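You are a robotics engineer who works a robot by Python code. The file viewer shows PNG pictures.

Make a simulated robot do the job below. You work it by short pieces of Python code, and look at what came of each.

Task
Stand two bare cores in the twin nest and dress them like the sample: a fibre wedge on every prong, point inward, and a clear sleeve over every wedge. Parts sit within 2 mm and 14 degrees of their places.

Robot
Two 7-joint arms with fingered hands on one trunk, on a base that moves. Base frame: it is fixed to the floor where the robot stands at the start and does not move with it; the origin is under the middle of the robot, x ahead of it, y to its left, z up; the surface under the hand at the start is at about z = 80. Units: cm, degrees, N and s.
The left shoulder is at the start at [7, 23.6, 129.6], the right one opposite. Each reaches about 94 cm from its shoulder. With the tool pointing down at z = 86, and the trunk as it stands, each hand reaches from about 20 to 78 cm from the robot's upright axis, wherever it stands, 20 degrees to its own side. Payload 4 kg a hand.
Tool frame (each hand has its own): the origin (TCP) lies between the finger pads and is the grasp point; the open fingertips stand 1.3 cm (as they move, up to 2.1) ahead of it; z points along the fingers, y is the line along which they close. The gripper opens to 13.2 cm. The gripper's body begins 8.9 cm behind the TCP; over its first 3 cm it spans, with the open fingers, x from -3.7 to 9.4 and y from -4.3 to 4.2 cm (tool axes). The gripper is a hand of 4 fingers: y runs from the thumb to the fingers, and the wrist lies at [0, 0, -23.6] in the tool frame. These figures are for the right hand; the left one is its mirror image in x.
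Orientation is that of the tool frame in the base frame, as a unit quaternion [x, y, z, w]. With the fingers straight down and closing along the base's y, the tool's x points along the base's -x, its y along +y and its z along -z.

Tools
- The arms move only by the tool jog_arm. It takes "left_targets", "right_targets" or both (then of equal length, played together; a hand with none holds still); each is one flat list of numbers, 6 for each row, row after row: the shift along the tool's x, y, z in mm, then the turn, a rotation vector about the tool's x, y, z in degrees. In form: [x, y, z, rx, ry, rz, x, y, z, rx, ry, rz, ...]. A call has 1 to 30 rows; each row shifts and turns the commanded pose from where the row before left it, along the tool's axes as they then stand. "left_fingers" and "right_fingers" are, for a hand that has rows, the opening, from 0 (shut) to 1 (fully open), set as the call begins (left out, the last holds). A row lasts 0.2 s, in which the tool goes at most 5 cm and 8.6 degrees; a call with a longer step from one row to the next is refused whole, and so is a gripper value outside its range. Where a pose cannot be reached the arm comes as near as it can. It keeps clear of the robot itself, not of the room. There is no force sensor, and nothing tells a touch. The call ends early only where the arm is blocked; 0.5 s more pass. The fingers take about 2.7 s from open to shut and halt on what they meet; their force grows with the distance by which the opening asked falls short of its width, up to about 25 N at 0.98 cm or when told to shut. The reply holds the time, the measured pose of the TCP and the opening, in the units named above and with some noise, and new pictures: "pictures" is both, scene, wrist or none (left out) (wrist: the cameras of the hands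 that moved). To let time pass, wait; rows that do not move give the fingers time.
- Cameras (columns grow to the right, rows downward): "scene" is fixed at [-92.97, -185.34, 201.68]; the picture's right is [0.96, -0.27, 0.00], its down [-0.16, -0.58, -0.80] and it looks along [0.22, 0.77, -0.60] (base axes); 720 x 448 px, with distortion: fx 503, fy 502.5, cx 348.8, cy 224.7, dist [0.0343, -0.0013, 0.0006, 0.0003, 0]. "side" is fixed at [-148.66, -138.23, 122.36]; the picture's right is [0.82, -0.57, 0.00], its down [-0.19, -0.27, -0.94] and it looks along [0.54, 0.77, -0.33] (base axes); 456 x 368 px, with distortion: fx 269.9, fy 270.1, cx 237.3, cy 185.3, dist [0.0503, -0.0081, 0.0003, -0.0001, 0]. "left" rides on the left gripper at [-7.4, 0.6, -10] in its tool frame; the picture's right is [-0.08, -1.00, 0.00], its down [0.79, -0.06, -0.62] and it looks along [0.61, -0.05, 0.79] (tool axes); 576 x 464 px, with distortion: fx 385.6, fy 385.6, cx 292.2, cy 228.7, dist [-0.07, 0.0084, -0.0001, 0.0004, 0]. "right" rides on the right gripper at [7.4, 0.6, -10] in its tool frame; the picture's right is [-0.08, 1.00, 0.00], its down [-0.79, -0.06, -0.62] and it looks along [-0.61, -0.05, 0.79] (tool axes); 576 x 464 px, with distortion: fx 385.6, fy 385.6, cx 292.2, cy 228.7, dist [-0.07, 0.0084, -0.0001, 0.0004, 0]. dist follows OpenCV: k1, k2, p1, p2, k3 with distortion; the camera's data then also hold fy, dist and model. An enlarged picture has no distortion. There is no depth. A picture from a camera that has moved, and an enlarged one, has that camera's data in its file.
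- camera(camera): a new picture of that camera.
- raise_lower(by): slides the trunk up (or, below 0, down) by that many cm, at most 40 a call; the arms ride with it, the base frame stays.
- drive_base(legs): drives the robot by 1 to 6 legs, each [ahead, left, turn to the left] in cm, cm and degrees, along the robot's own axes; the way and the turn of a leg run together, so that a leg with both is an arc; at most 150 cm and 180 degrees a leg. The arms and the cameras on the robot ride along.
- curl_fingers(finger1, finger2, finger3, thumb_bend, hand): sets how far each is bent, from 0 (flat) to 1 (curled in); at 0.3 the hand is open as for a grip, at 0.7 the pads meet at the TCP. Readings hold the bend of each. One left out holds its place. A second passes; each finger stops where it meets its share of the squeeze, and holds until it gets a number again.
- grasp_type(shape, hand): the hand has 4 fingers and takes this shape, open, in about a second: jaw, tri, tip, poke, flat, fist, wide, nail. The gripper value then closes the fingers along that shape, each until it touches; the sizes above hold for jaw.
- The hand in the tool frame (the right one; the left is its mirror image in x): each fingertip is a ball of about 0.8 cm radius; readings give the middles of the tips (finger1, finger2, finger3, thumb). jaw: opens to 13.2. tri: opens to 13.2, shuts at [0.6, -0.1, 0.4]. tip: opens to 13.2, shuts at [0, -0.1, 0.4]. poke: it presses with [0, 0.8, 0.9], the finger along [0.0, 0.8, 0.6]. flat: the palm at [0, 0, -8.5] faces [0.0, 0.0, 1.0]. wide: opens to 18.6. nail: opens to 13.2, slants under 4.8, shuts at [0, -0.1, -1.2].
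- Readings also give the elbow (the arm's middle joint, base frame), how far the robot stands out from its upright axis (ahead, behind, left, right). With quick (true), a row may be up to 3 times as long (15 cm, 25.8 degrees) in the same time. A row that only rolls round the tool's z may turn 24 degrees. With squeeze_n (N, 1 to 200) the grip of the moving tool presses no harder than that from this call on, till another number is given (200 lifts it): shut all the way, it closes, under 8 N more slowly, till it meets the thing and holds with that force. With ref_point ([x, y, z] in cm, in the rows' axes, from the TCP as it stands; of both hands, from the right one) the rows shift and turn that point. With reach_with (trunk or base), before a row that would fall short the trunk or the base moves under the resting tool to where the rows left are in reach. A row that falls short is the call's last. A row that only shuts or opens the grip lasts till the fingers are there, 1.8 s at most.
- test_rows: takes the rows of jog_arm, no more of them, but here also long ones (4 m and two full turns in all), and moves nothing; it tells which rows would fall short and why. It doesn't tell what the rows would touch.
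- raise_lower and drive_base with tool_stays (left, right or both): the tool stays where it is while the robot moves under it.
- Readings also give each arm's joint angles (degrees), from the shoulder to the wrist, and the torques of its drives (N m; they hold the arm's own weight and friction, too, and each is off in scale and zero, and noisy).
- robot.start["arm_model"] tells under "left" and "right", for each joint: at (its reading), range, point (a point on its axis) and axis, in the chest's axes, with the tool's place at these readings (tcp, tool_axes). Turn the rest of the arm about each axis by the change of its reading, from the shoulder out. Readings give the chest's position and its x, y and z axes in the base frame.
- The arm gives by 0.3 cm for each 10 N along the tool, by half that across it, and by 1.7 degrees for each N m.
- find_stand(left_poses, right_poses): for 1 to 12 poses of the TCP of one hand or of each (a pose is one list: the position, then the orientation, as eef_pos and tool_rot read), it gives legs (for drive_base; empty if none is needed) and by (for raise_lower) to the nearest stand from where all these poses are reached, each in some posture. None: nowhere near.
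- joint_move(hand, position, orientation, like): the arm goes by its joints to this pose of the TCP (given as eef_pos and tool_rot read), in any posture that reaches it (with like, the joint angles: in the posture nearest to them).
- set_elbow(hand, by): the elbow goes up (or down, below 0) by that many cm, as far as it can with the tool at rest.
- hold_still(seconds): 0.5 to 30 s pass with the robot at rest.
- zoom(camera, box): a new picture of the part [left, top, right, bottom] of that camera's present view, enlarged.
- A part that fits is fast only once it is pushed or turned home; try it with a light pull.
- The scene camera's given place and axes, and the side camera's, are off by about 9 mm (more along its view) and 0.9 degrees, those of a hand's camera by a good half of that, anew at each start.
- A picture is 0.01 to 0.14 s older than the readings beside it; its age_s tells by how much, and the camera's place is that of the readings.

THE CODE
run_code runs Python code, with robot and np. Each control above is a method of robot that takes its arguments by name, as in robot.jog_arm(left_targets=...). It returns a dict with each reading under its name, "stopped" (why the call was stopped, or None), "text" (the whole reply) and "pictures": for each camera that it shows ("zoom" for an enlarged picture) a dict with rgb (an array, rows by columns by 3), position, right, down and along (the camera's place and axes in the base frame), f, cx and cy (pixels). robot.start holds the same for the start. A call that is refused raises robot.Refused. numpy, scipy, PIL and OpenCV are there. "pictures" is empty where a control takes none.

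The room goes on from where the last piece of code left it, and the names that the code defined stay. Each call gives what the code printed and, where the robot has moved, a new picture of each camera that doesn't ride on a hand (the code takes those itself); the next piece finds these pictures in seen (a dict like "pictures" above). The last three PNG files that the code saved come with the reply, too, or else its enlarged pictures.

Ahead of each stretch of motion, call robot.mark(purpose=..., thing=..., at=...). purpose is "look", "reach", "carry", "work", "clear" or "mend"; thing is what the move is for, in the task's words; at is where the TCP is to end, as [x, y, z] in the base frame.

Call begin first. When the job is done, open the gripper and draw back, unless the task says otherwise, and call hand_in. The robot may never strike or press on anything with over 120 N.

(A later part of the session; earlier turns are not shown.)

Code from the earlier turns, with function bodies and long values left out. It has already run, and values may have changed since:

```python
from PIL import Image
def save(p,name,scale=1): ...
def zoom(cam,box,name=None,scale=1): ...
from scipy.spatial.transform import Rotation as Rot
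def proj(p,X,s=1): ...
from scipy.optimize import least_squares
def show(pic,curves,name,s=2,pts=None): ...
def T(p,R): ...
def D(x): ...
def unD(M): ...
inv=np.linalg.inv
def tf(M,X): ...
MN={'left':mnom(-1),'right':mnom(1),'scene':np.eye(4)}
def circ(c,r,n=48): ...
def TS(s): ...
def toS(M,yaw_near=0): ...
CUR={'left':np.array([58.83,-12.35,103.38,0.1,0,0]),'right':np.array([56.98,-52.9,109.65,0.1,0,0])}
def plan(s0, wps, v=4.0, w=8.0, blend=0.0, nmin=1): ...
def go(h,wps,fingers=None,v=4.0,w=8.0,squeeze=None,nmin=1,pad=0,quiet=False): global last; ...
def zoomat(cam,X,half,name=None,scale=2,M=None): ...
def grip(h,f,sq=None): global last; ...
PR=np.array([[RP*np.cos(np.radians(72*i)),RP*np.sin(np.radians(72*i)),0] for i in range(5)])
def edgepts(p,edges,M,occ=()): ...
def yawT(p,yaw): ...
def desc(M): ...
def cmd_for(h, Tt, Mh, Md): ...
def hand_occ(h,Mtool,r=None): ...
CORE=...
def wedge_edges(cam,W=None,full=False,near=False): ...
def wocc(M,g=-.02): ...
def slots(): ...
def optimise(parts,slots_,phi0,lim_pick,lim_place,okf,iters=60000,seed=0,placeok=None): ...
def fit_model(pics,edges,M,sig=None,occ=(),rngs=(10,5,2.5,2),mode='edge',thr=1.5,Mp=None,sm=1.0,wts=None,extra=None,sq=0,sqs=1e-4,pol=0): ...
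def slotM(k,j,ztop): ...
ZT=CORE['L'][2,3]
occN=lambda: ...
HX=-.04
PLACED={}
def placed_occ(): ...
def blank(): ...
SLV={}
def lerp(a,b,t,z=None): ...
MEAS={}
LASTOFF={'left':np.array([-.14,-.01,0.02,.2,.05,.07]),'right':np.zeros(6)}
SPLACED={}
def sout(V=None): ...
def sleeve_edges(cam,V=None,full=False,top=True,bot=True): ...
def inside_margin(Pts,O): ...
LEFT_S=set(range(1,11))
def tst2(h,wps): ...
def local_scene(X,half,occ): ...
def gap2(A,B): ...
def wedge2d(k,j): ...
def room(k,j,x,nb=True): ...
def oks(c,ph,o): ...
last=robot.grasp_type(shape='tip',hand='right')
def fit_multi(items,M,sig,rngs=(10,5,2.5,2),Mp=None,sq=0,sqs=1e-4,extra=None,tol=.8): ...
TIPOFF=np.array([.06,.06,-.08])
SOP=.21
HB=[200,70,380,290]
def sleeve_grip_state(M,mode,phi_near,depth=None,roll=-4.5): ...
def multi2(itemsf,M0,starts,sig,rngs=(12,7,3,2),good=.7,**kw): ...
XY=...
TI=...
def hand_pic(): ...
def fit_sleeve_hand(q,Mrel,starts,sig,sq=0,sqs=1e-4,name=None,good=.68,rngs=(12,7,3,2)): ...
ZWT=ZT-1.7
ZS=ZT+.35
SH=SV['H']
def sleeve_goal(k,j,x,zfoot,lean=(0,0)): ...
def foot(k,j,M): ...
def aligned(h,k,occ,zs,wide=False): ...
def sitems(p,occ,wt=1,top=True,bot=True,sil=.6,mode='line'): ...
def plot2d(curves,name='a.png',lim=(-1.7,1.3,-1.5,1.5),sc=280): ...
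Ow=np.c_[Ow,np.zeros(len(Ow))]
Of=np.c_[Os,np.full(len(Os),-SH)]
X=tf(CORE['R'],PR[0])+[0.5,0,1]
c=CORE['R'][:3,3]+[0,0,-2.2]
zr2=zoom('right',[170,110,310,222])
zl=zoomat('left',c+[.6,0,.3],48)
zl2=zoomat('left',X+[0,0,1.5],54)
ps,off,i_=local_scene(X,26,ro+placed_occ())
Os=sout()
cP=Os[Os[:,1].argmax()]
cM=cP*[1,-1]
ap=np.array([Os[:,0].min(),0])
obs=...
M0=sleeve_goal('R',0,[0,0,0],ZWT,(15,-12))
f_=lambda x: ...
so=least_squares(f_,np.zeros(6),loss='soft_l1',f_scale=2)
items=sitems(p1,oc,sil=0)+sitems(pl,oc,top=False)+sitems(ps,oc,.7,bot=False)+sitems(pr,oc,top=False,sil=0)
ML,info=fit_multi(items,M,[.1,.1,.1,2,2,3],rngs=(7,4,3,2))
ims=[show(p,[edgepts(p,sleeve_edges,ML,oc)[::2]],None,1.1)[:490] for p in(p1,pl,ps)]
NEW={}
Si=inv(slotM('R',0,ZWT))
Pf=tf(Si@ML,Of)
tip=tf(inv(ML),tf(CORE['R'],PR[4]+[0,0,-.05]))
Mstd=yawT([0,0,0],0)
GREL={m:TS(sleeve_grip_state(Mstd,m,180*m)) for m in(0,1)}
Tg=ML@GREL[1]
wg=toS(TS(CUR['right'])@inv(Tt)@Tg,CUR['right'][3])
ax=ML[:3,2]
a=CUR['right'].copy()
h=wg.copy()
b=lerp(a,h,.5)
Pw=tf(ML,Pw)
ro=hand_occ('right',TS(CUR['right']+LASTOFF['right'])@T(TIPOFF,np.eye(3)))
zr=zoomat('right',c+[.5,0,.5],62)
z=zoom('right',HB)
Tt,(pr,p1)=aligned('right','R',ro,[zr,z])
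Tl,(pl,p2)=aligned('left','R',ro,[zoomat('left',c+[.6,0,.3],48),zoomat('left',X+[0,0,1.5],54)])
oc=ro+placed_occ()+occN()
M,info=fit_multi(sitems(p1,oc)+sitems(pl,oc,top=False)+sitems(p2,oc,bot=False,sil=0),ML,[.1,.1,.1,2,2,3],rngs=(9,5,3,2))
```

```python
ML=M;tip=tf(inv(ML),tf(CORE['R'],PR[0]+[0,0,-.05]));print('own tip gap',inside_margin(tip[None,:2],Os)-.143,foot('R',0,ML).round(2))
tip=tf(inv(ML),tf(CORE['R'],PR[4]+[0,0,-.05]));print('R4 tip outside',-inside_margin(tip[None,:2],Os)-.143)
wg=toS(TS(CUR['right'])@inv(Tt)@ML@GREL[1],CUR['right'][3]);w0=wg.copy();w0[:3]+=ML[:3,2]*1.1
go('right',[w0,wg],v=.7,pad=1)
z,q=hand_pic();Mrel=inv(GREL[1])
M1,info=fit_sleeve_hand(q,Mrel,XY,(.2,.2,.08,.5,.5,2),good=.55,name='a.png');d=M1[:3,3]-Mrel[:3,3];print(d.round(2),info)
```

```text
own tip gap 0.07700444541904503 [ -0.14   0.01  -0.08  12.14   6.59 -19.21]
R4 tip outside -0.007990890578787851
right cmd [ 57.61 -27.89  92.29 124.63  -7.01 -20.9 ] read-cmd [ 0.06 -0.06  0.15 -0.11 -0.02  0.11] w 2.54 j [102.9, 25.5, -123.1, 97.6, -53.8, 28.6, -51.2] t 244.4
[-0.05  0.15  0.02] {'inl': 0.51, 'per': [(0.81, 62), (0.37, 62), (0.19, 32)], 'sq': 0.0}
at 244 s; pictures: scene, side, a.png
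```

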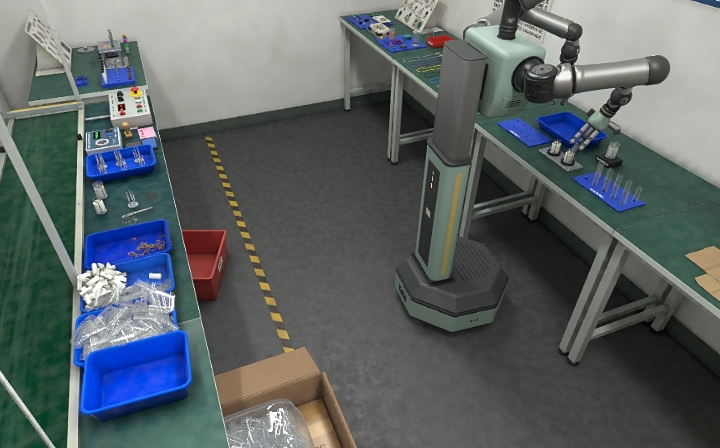

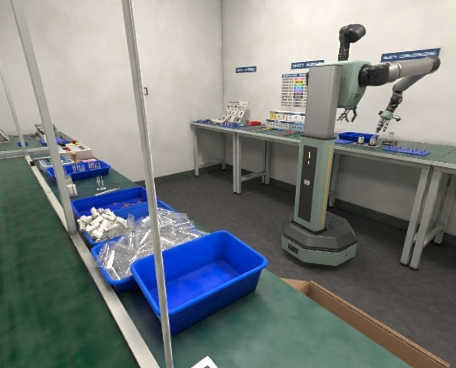

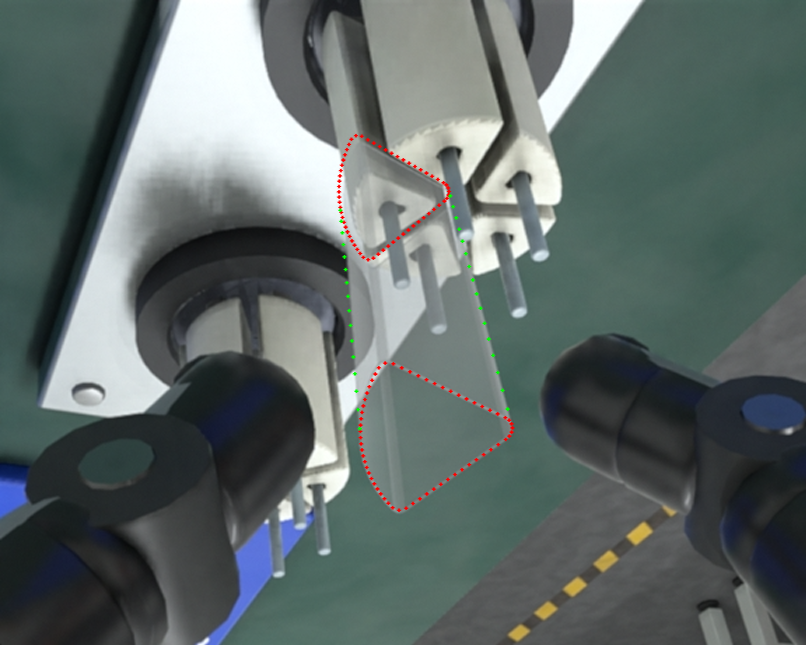

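```python
SQS=4.5
grip('right',0,SQS)
def measure_sleeve(k,j,Mrel,wide=False,name='a.png',extra_starts=()):
    z=zoom('right',[230,150,350,270]);T0=TS(CUR['right']+LASTOFF['right']);ro=hand_occ('right',T0@T(TIPOFF,np.eye(3)));M=T0@Mrel;ft=tf(M,[0,0,-SH]);c=CORE[k][:3,3]+[0,0,-2.2]
    zr=zoomat('right',.65*c+.35*(ft if ft[2]>ZWT-.5 else c),62);zl=zoomat('left',.7*c+.3*ft,48);zl2=zoomat('left',tf(M,[0,0,-SH/2+.5]),54)
    Tt,(pr,p1)=aligned('right',k,ro,[zr,z]);ro=hand_occ('right',Tt@T(TIPOFF,np.eye(3)));Tl,(pl,p2)=aligned('left',k,ro,[zl,zl2])
    oc=ro+placed_occ()+occN();pl['rs']=p2['rs']=.7
    items=sitems(p1,oc,bot=False,sil=0)+sitems(pr,oc,top=False)+sitems(p2,oc,bot=False)+sitems(pl,oc,top=False,sil=0);M0=Tt@Mrel;res=[];piv=T([0,0,-.68],np.eye(3))
    # the top rim first: it tells a slip in the pinch
    Mt,it=multi2(items[:1]+items[3:4],M0,[(0,0,0)]+[tuple(M0[:3,:3]@v) for v in((0,0,.15),(0,-.15,.25),(0,.15,.25),(0,0,.3),(.12,0,0),(-.12,0,0),(0,.12,0),(0,-.12,0))],[.15,.15,.15,.3,.3,4],good=.6,rngs=(12,7,3,2))
    for n,(Mb,d) in enumerate([(M0,(0,0,0,0,0,0)),(Mt,(0,0,0,0,0,0))]+[(Mt,d) for d in list(TI if wide else TI[:4])+list(extra_starts)]):
        M,info=fit_multi(items,Mb@piv@D(np.array(d,float))@inv(piv),[.06,.06,.08,1.5,1.5,2],rngs=(8,5,3,2));res.append((info['inl']+(.03 if n==0 else 0),M,info))
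        if info['inl']>(.56 if n==0 else .6): break
    _,M,info=max(res,key=lambda r:r[0]);f=foot(k,j,M);Pz=tf(M,Of)[:,2]-ZWT
    print('  foot',f.round(2),'rim z',Pz.min().round(2),Pz.max().round(2),info['inl'],[p[0] for p in info['per']],'al',MEAS['alright'],MEAS['alleft'],'tries',len(res))
    sl=unD(inv(Mrel)@inv(Tt)@M);print('  slip',sl.round(2),'room',np.round(room(k,j,[f[0],f[1],f[3]]),3),'off',LASTOFF['right'].round(2),'balls',tf(inv(M)@Tt,np.array(last['right_fingertips'])[[1,3]]+TIPOFF)[:,1:].round(2).tolist())
    ims=[show(p,[edgepts(p,sleeve_edges,M,oc)[::2]],None,1.4)[:640] for p in(pr,pl)]
    Image.fromarray(np.hstack(ims)).save(name);MEAS.update(pics=(pr,pl),pics2=(p1,p2),ro=ro,inl=info['inl'],slip=sl)
    return Tt,M,f
def rewedge(k,js,upd=True):
    pr,pl=MEAS['pics'];ro=MEAS['ro']
    for j in js:
        j%=5;M0_=PLACED[(k,j)];o2=ro+[wocc(W_) for q,W_ in PLACED.items() if q!=(k,j)]+[('cap',tf(CORE[k],c),tf(CORE[k],c+[0,0,-1.6]),.16) for c in PR]
        M_,info=fit_model([pr,pl],wedge_edges,M0_,sig=[.06,.06,.03,1.,1.,4],occ=o2,rngs=(9,5,3,2),thr=1);print('  wedge',j,desc(inv(slotM(k,j,ZT))@M_@T([HX,0,0],np.eye(3))).round(2),info['per'])
        if upd and info['inl']>.4: PLACED[(k,j)]=M_
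def topview(k,j,M,name='b.png'):
    Si=inv(slotM(k,j,ZWT));plot2d([(tf(Si@W_,Ow),(0,0,0)) for q,W_ in PLACED.items() if q[0]==k]+[(tf(Si@M,Of),(255,0,0))]+[(tf(Si@S_,np.c_[Os,np.full(len(Os),-2.05)]),(0,0,255)) for q,S_ in SPLACED.items() if q[0]==k],name,sc=170)
Tt,Ms,f=measure_sleeve('R',0,Mrel,True);rewedge('R',[0,1,4]);topview('R',0,Ms)
```

```text
right width 1.12 tips [0.0, 1.41, 0.58] [0.01, -1.65, 0.39] None t 245.5
  foot [ -0.11   0.04  -0.06  12.95   7.21 -18.62] rim z -0.46 0.29 0.64 [0.93, 0.53, 0.17, 0.37, 0.6, 0.83] al 0.58 0.66 tries 1
  slip [ 0.01  0.16 -0.06 -0.59  1.    1.05] room [ 0.078  0.056 -0.081] off [ 0.04 -0.18  0.07 -0.58  0.18  0.17] balls [[-0.12, -0.59], [-0.19, -0.59]]
  wedge 0 [-0.06  0.08 -1.68  9.43 -2.35  1.93] [0.55, 0.37]
  wedge 1 [ 0.   -0.04 -1.7   7.86 -0.02  0.1 ] [0.35, 0.56]
  wedge 4 [-0.02 -0.03 -1.7   3.1  -0.18  0.03] [0.57, 0.65]
at 246 s; pictures: scene, side, a.png, b.png
```

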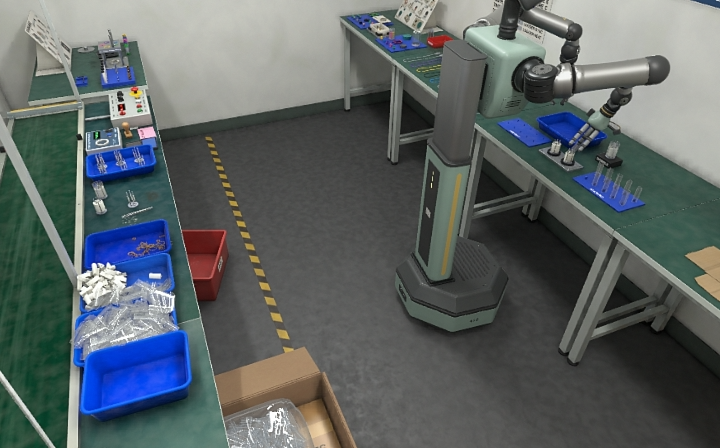

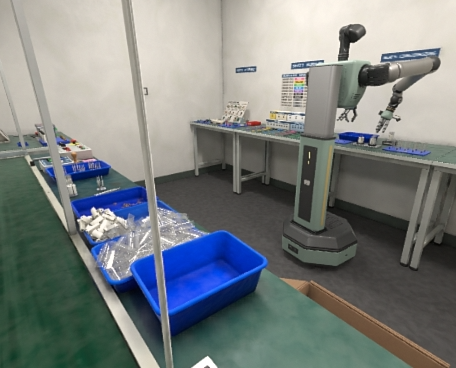

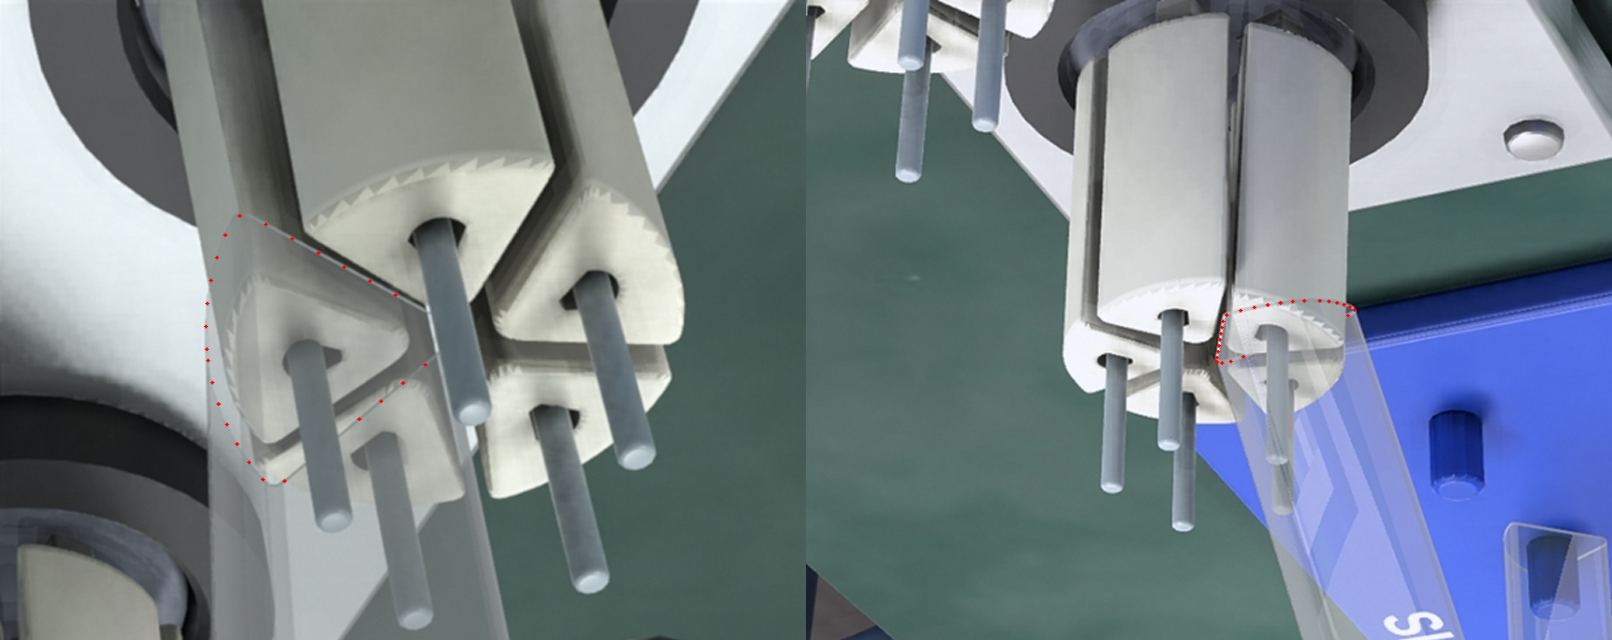

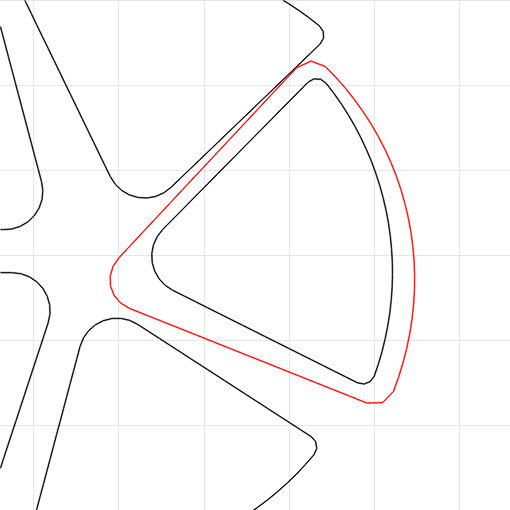

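```python
def foot_path(k,j,Tt,Ms,targets,n=3):
    """targets: list of (x,y,z,yaw,leanx,leany) of the foot in the slot"""
    f0=foot(k,j,Ms);G=lambda f:sleeve_goal(k,j,[f[0],f[1],f[3]],ZWT+f[2],f[4:6]);C0=inv(G(f0))@Ms;ws=[]
    for t in targets:
        t=np.array(t,float);m=n if np.abs(t[3:]-f0[3:]).max()>5 else 1
        for a in np.arange(1,m+1)/m: ws.append(cmd_for('right',Tt,Ms,G(f0+(t-f0)*a)))
        f0=t
    return ws
def sleeve_goal(k,j,x,zfoot,lean=(0,0)):
    v=np.radians(lean);zax=np.r_[v,np.sqrt(1-v@v)];axis=np.cross([0,0,1],zax);nrm=np.linalg.norm(axis)
    Rl=Rot.from_rotvec(axis/nrm*np.arcsin(nrm) if nrm>1e-9 else np.zeros(3));R_=Rl*Rot.from_euler('z',x[2],degrees=True)
    xa=R_.apply([1,0,0]);R_=Rl*Rot.from_euler('z',2*x[2]-np.degrees(np.arctan2(xa[1],xa[0])),degrees=True)
    return slotM(k,j,zfoot)@T([x[0],x[1],0],R_)@T([0,0,SH],np.eye(3))
print(foot('R',0,sleeve_goal('R',0,[f[0],f[1],f[3]],ZWT+f[2],f[4:])),f)
Mrel=inv(Tt)@Ms
ws=foot_path('R',0,Tt,Ms,[(-.08,-.02,-.11,8,-6.7,-10)]);print(tst2('right',ws),ws[-1])
robot.mark(purpose='work',thing='clear sleeve',at=[float(CORE['R'][0,3]+1.07),float(CORE['R'][1,3]+.43),float(ZT+1.7)])
go('right',ws,v=.4,w=2.5,pad=1)
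Tt,Ms,f=measure_sleeve('R',0,Mrel,True);rewedge('R',[0,1,4]);topview('R',0,Ms)
```

```text
[ -0.108   0.036  -0.058  12.982   7.206 -18.616] [ -0.108   0.036  -0.058  12.951   7.206 -18.616]
every row is in reach [ 55.864 -27.649  92.507 120.579   4.359  -9.829]
right cmd [ 55.86 -27.65  92.51 120.58   4.36  -9.83] read-cmd [ 0.04 -0.04  0.06  0.06 -0.02 -0.17] w 1.06 j [106.9, 29.5, -122.5, 116.2, -51.6, 5.3, -36.4] t 248.8
  foot [-0.1   0.03 -0.12  7.77 -6.48 -9.85] rim z -0.27 0.11 0.61 [0.7, 0.49, 0.27, 0.52, 0.84, 0.73] al 0.37 0.54 tries 6
  slip [-0.01 -0.06  0.08 -0.02  0.18 -0.02] room [0.086 0.108 0.025] off [ 0.   -0.02 -0.01 -0.84  0.1   0.22] balls [[-0.06, -0.68], [-0.12, -0.67]]
  wedge 0 [-0.05  0.04 -1.7   6.56 -1.22  0.05] [0.43, 0.58]
  wedge 1 [-0.   -0.02 -1.71  7.97 -0.08  0.35] [0.42, 0.51]
  wedge 4 [-0.02 -0.02 -1.7   2.38 -0.17 -0.07] [0.61, 0.66]
at 249 s; pictures: scene, side, a.png, b.png
```

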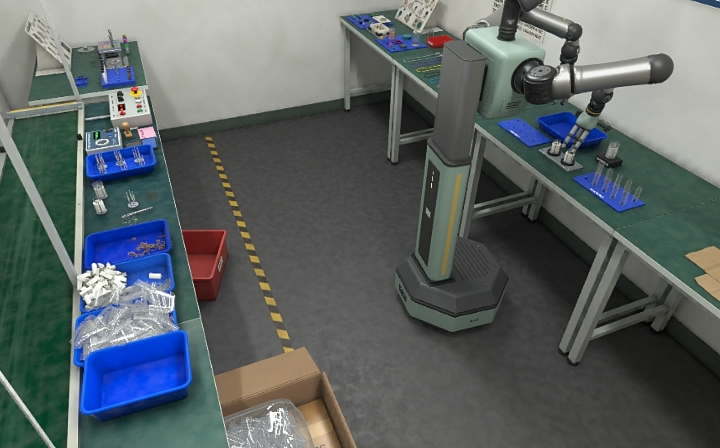

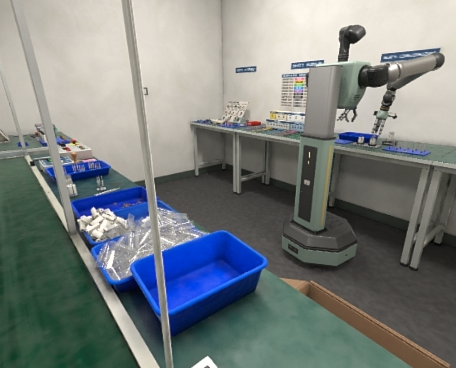

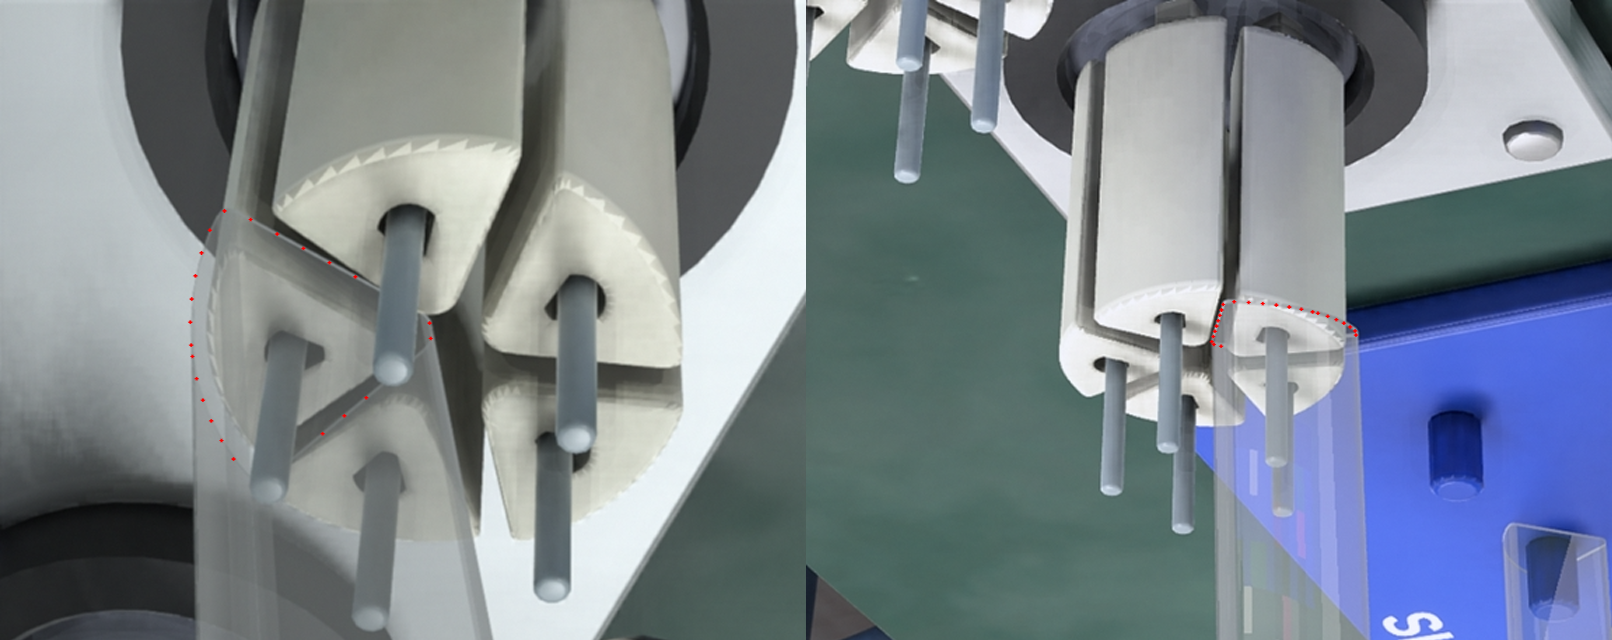

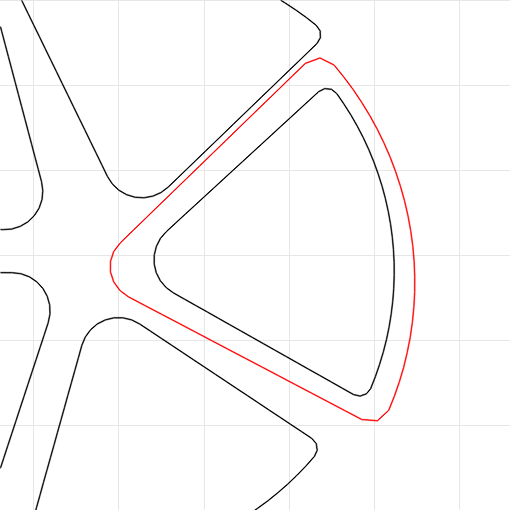

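```python
Mrel=inv(Tt)@Ms
ws=foot_path('R',0,Tt,Ms,[(-.08,.0,-.25,7,-5.2,-7.7),(-.07,.0,-.42,7,-2.7,-4)])
go('right',ws,v=.2,w=1.5,pad=1)
Tt,Ms,f=measure_sleeve('R',0,Mrel,True);rewedge('R',[0,1,4]);topview('R',0,Ms)
```

```text
right cmd [ 56.03 -26.92  92.33 119.13  -0.31  -4.54] read-cmd [-0.09  0.01 -0.04 -0.27  0.03 -0.22] w 1.06 j [107.0, 21.8, -121.8, 112.3, -57.0, 7.9, -31.0] t 250.5
  foot [-0.06  0.01 -0.47  7.29 -3.06 -3.76] rim z -0.53 -0.38 0.61 [0.78, 0.35, 0.29, 0.58, 0.54, 0.78] al 0.43 0.6 tries 1
  slip [-0.    0.03 -0.03 -0.28 -0.19  0.19] room [0.109 0.106 0.074] off [-0.02 -0.02 -0.04 -0.74  0.24  0.21] balls [[-0.08, -0.64], [-0.15, -0.64]]
  wedge 0 [-0.04  0.04 -1.7   7.9  -0.88  0.22] [0.64, 0.56]
  wedge 1 [ 0.   -0.02 -1.71  7.44  0.04  0.35] [0.41, 0.51]
  wedge 4 [-0.02 -0.02 -1.7   2.18 -0.27 -0.24] [0.64, 0.51]
at 251 s; pictures: scene, side, a.png, b.png
```

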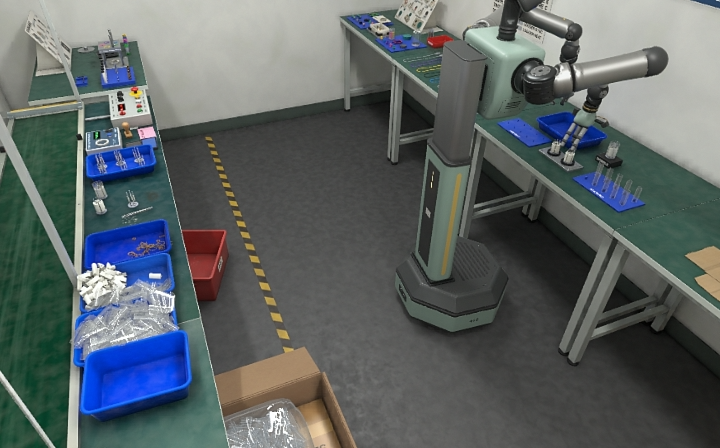

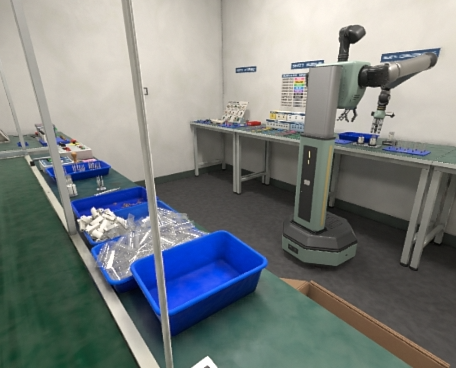

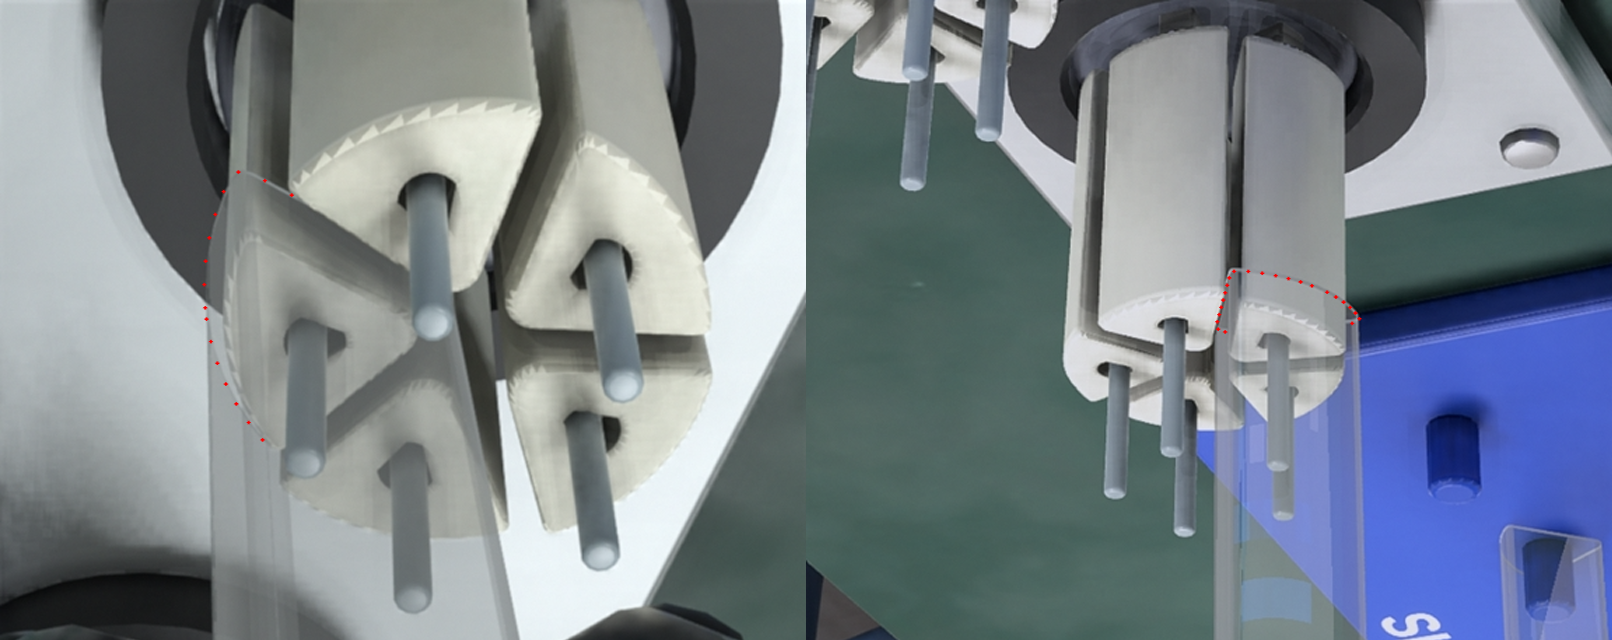

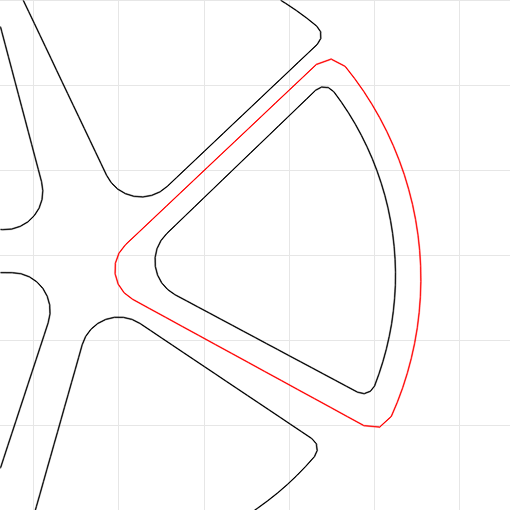

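```python
Mrel=inv(Tt)@Ms
ws=foot_path('R',0,Tt,Ms,[(-.04,.0,-.8,4,-.5,-.7),(-.02,.0,-1.4,0,0,0)])
go('right',ws,v=.3,w=2,pad=1)
Tt,Ms,f=measure_sleeve('R',0,Mrel,True);rewedge('R',[0,1,4]);topview('R',0,Ms)
```

```text
right cmd [ 56.22 -26.4   91.43 111.61  -3.79  -1.09] read-cmd [-0.06 -0.01  0.03  0.08 -0.29 -0.02] w 1.09 j [105.4, 16.8, -121.3, 107.7, -60.8, 10.2, -23.3] t 252.2
  foot [ 0.06  0.04 -1.32  0.9  -1.75 -0.59] rim z -1.35 -1.29 0.57 [0.76, 0.27, 0.0, 0.51, 0.77, 0.79] al 0.38 0.53 tries 16
  slip [-0.08 -0.    0.04  0.47 -1.94  0.12] room [-0.037  0.215  0.109] off [-0.04 -0.07  0.01  0.04  0.07  0.09] balls [[-0.08, -0.49], [-0.19, -0.75]]
  wedge 0 [ 0.05 -0.02 -1.7   0.44 -0.24 -0.04] [0.49, 0.6]
  wedge 1 [ 0.01 -0.02 -1.7   6.88  0.14  0.15] [0.56, 0.48]
  wedge 4 [-0.01 -0.02 -1.7   2.3   1.07 -0.66] [0.71, 0.56]
at 253 s; pictures: scene, side, a.png, b.png
```

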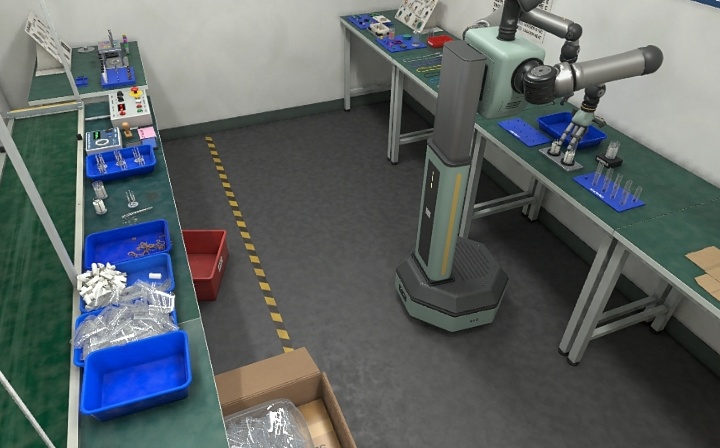

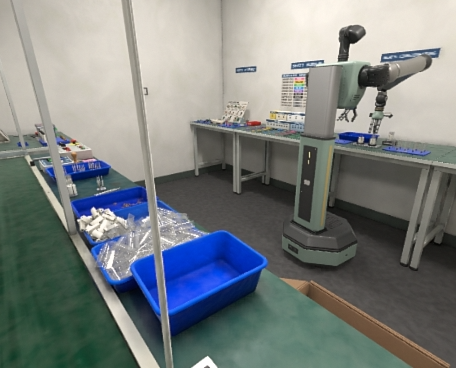

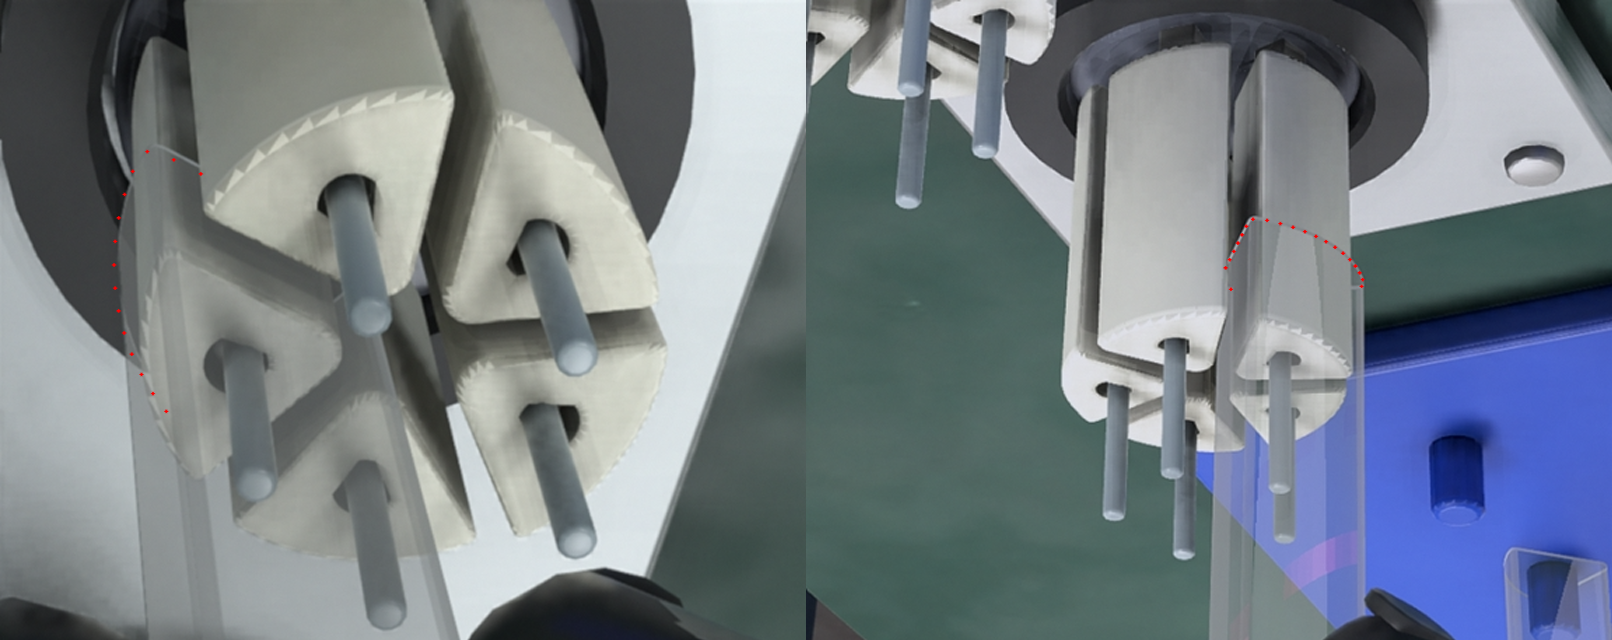

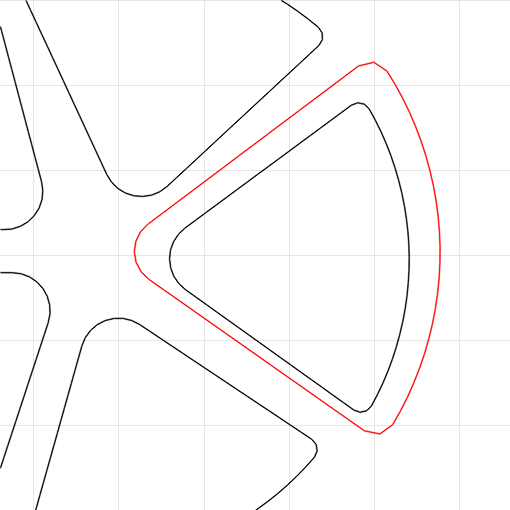

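```python
Mrel=inv(Tt)@Ms
ws=foot_path('R',0,Tt,Ms,[(.0,.0,-1.9,0,0,0),(-.01,.0,-2.85,0,0,0)])
go('right',ws,v=.35,w=2,pad=1)
Tt,Ms,f=measure_sleeve('R',0,Mrel,True);rewedge('R',[0]);print(tf(Tt,np.array(last['right_fingertips'])[[1,3]]+TIPOFF)[:,2]-ZT)
```

```text
right cmd [ 56.32 -26.32  89.9  110.67  -5.53  -0.49] read-cmd [ 0.02 -0.05 -0.13  0.04 -0.23  0.01] w 1.09 j [103.5, 14.8, -122.0, 104.4, -61.2, 11.0, -23.4] t 255.4
  foot [ 0.   -0.   -2.87 -0.1   0.4   0.68] rim z -2.88 -2.86 0.57 [0.84, 0.46, 0.38, 0.49, 0.89, 0.3] al 0.41 0.51 tries 16
  slip [ 0.01  0.02 -0.03 -0.56  0.49 -0.14] room [0.125 0.142 0.104] off [-0.01 -0.    0.02  0.08  0.17  0.2 ] balls [[-0.09, -0.47], [-0.19, -0.71]]
  wedge 0 [ 0.05  0.02 -1.69 -1.02 -0.06  0.61] [0.32, 0.49]
[1.508 1.253]
at 256 s; pictures: scene, side, a.png
```

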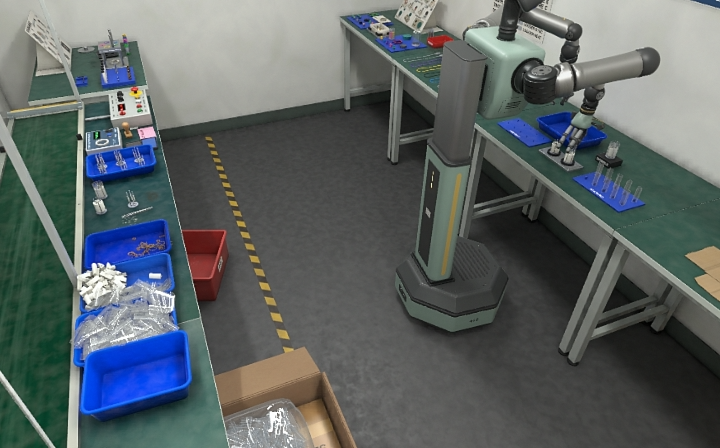

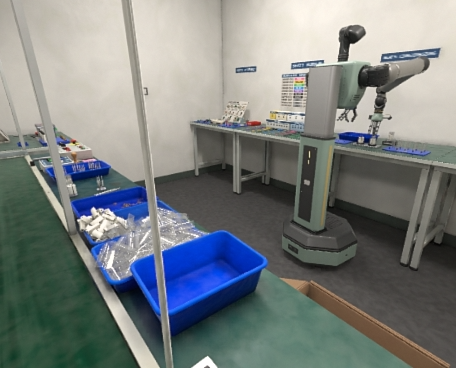

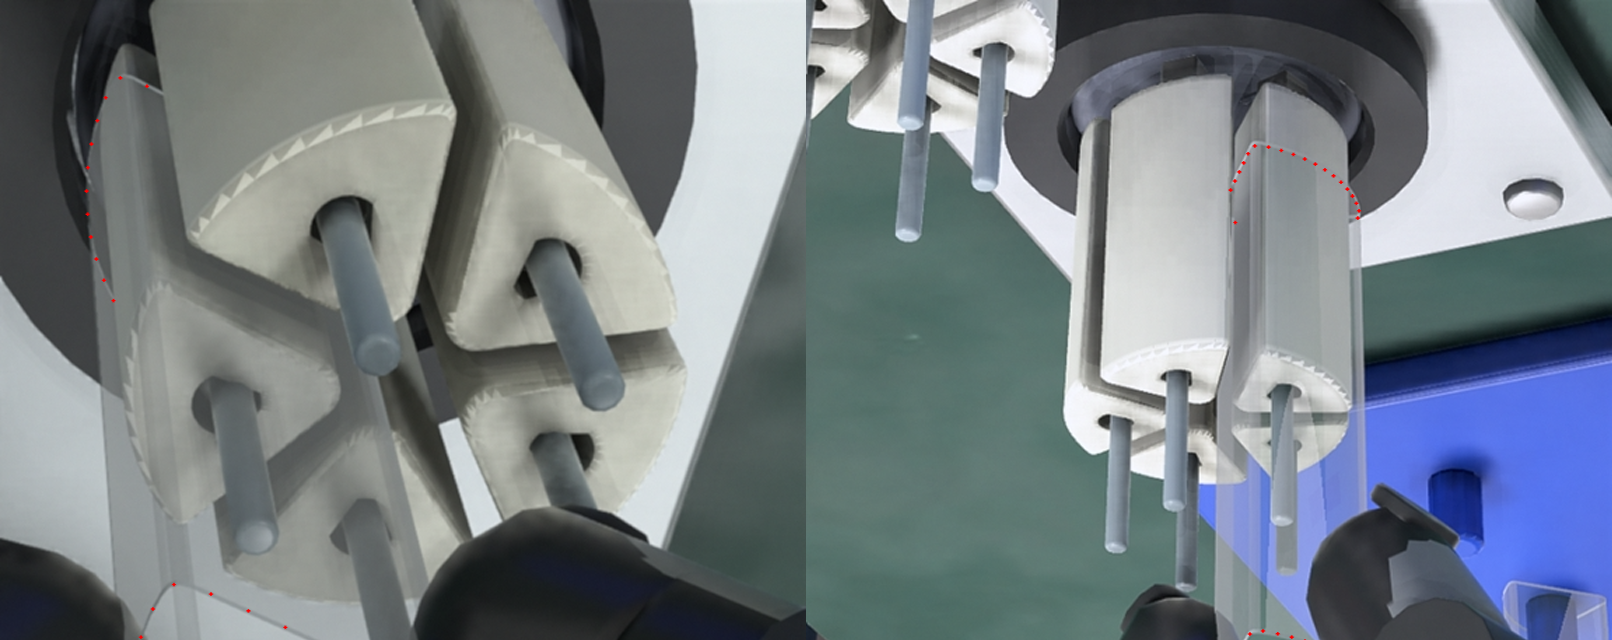

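```python
def fit_seated(k,j,pics,occ,zs=(0,.15,.4,.8,1.2,1.6),M0=None):
    best=None;oc=list(occ)+placed_occ()+occN();items=[]
    for p in pics: items+=sitems(p,oc,sil=.4)
    for dz in zs:
        M=(slotM(k,j,ZS)@T([-.01,0,0],np.eye(3)) if M0 is None else M0)@T([0,0,dz],np.eye(3))
        M,info=fit_multi(items,M,[.08,.08,.1,1,1,3],rngs=(10,6,3,2))
        if best is None or info['inl']>best[1]['inl']: best=M,info
        if info['inl']>.55: break
    return best
def stack_pics(k):
    T0=TS(CUR['right']+LASTOFF['right']);ro=hand_occ('right',T0@T(TIPOFF,np.eye(3)));c=CORE[k][:3,3]+[0,0,-1.6];dep=np.linalg.norm(c-tf(T0,MN['right'][:3,3]))
    zr=zoomat('right',c,max(48,4.2*385/dep));zl=zoomat('left',c+[0,0,-1.2],50)
    Tt,(pr,)=aligned('right',k,ro,[zr]);ro=hand_occ('right',Tt@T(TIPOFF,np.eye(3)));Tl,(pl,)=aligned('left',k,ro,[zl]);pl['rs']=.7
    MEAS.update(pics=(pr,pl),ro=ro);return Tt,pr,pl,ro
def sdesc(k,j,M):
    Rr=inv(slotM(k,j,ZS))@M;return 'top %s foot %s yaw %.1f'%(Rr[:3,3].round(2),tf(Rr,[0,0,-SH])[:2].round(2),desc(Rr)[3])
def check_sleeves(k,j=None,name='c.png'):
    Tt,pr,pl,ro=stack_pics(k)
    if j is not None:
        M,info=fit_seated(k,j,[pr,pl],ro);SPLACED[(k,j)]=M;print('SLEEVE',(k,j),sdesc(k,j,M),info['inl'],[p[0] for p in info['per']])
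    for q,M0 in list(SPLACED.items()):
        if q[0]==k and q[1]!=j:
            M,info=fit_seated(k,q[1],[pr,pl],ro,zs=(0,),M0=M0);print('   other',q,sdesc(*q,M),info['inl'])
            if info['inl']>.3: SPLACED[q]=M
    oc=ro+placed_occ()+occN()
    Image.fromarray(np.hstack([show(p,[edgepts(p,sleeve_edges,M,oc)[::2] for q,M in SPLACED.items() if q[0]==k],None,1.4)[:640] for p in(pr,pl)])).save(name)
def release_sleeve(k,j):
    robot.mark(purpose='clear',thing='clear sleeve',at=[float(x) for x in CUR['right'][:3]+[0,0,1.2]])
    grip('right',SOP);check_sleeves(k,j)
release_sleeve('R',0)
```

```text
right width 2.78 tips [0.08, 2.18, 0.51] [-0.03, -2.47, 0.37] None t 258.1
SLEEVE ('R', 0) top [-0.04  0.03 -0.05] foot [0.01 0.  ] yaw -0.0 0.58 [0.71, 0.5, 0.25, 0.66, 0.43, 0.71]
at 258 s; pictures: scene, side, c.png
```

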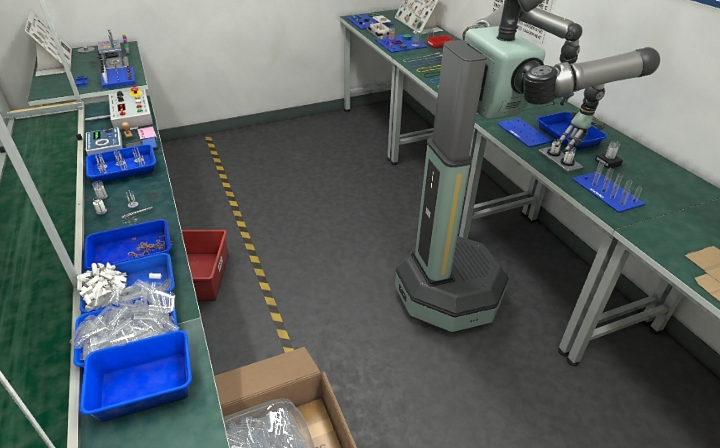

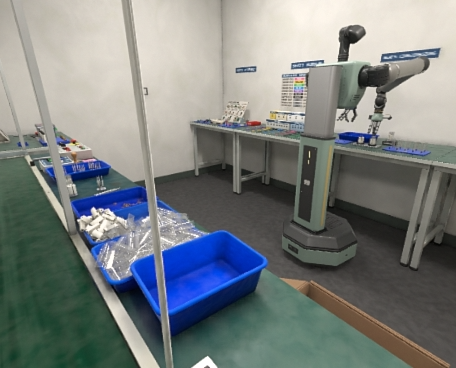

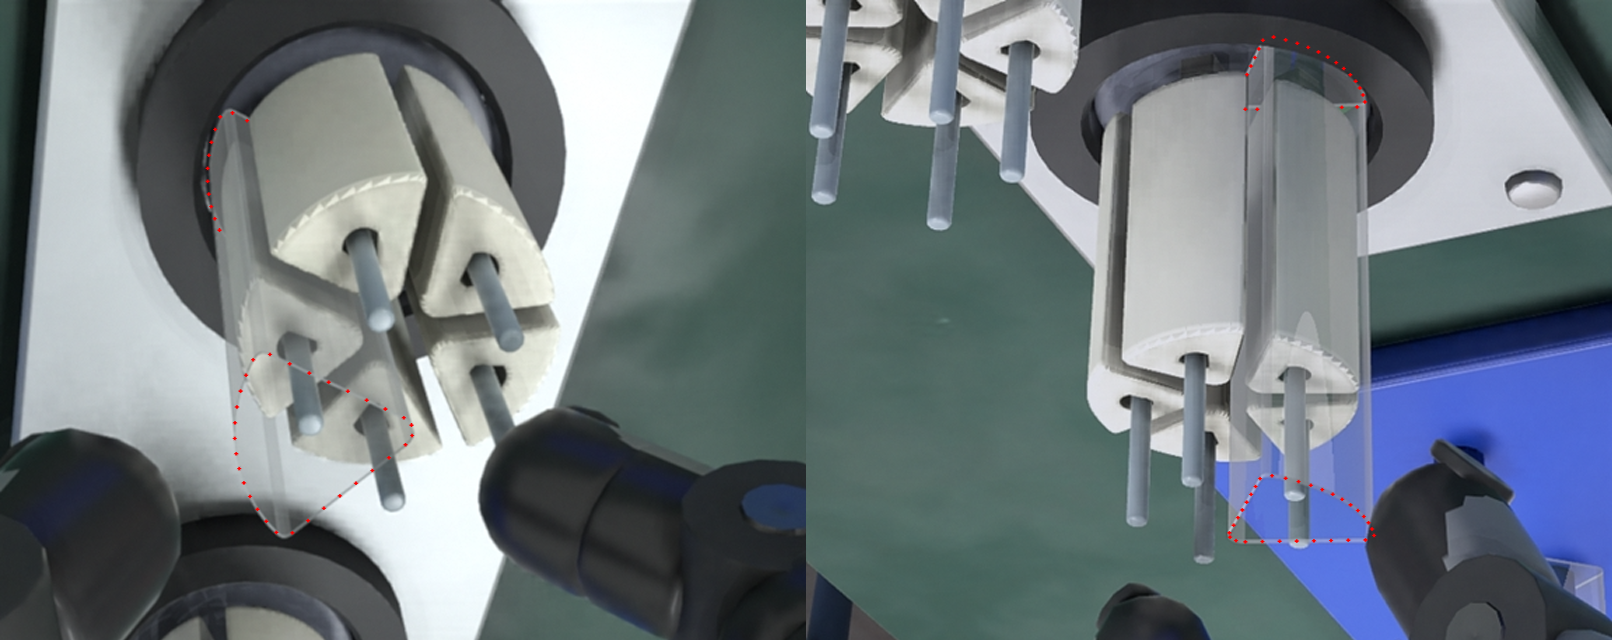

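```python
rewedge('R',range(5))
print([round(gap2(wedge2d('R',j),wedge2d('R',(j+1)%5)),2) for j in range(5)])
def plok(s,m,prev):
    k,j=s[:2];pk=[p[1] for p in prev if p[0]==k];c=0
    if k=='L' and sum(p[0]=='R' for p in prev)<4: c+=60
    if k=='R' and not pk and j!=2: c+=60
    if k=='L' and not pk and j!=3: c+=60
    if k=='L' and len(pk)==1 and j not in(0,1): c+=30
    return c+(.7 if m else 0)
rem={i:SLV[i] for i in LEFT_S};sl=[s for s in slots() if s[:2]!=('R',0)]
res=[optimise(rem,sl,201,lambda i:(0,300),(5,300),oks,iters=40000,seed=s,placeok=plok) for s in range(5)]
for c,r in sorted(res): print(round(c,1),r)
blank()
```

```text
wedge 0 [ 0.02  0.01 -1.69 -1.8  -0.72  0.13] [0.39, 0.53]
  wedge 1 [ 0.01 -0.02 -1.7   8.28  0.06  0.5 ] [0.62, 0.51]
  wedge 2 [ 0.06 -0.01 -1.71  0.14  0.86 -1.14] [0.52, 0.74]
  wedge 3 [-0.04 -0.03 -1.68 -0.52  0.07 -0.42] [0.65, 0.35]
  wedge 4 [-0.01 -0.02 -1.68  2.18 -0.21 -0.17] [0.71, 0.75]
[np.float64(0.2), np.float64(0.23), np.float64(0.27), np.float64(0.24), np.float64(0.25)]
151.8 [(2, 0, 'R', 2, 181, 166), (5, 1, 'R', 1, 238, 274), (6, 1, 'R', 4, 219, 130), (8, 1, 'R', 3, 93, 58), (7, 1, 'L', 3, 57, 14), (4, 0, 'L', 1, 86, 50), (3, 1, 'L', 4, 72, 86), (10, 0, 'L', 2, 117, 122), (9, 1, 'L', 0, 159, 158)]
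151.8 [(2, 0, 'R', 2, 181, 166), (5, 1, 'R', 1, 238, 274), (6, 1, 'R', 4, 219, 130), (8, 1, 'R', 3, 93, 58), (7, 1, 'L', 3, 57, 14), (4, 0, 'L', 1, 86, 50), (3, 1, 'L', 4, 72, 86), (10, 0, 'L', 2, 117, 122), (9, 1, 'L', 0, 159, 158)]
151.8 [(2, 0, 'R', 2, 181, 166), (5, 1, 'R', 1, 238, 274), (6, 1, 'R', 4, 219, 130), (8, 1, 'R', 3, 93, 58), (7, 1, 'L', 3, 57, 14), (4, 0, 'L', 1, 86, 50), (3, 1, 'L', 4, 72, 86), (10, 0, 'L', 2, 117, 122), (9, 1, 'L', 0, 159, 158)]
155.0 [(2, 0, 'R', 2, 181, 166), (5, 1, 'R', 1, 238, 274), (6, 1, 'R', 4, 219, 130), (7, 1, 'R', 3, 57, 58), (3, 1, 'L', 3, 72, 14), (4, 0, 'L', 1, 86, 50), (8, 1, 'L', 4, 93, 86), (10, 0, 'L', 2, 117, 122), (9, 1, 'L', 0, 159, 158)]
157.7 [(2, 0, 'R', 2, 181, 166), (6, 1, 'R', 4, 219, 130), (7, 1, 'R', 3, 57, 58), (4, 0, 'R', 1, 86, 94), (3, 1, 'L', 3, 72, 14), (8, 1, 'L', 0, 93, 158), (9, 1, 'L', 4, 159, 86), (10, 0, 'L', 2, 117, 122), (5, 0, 'L', 1, 58, 50)]
at 258 s; pictures: a.png
```

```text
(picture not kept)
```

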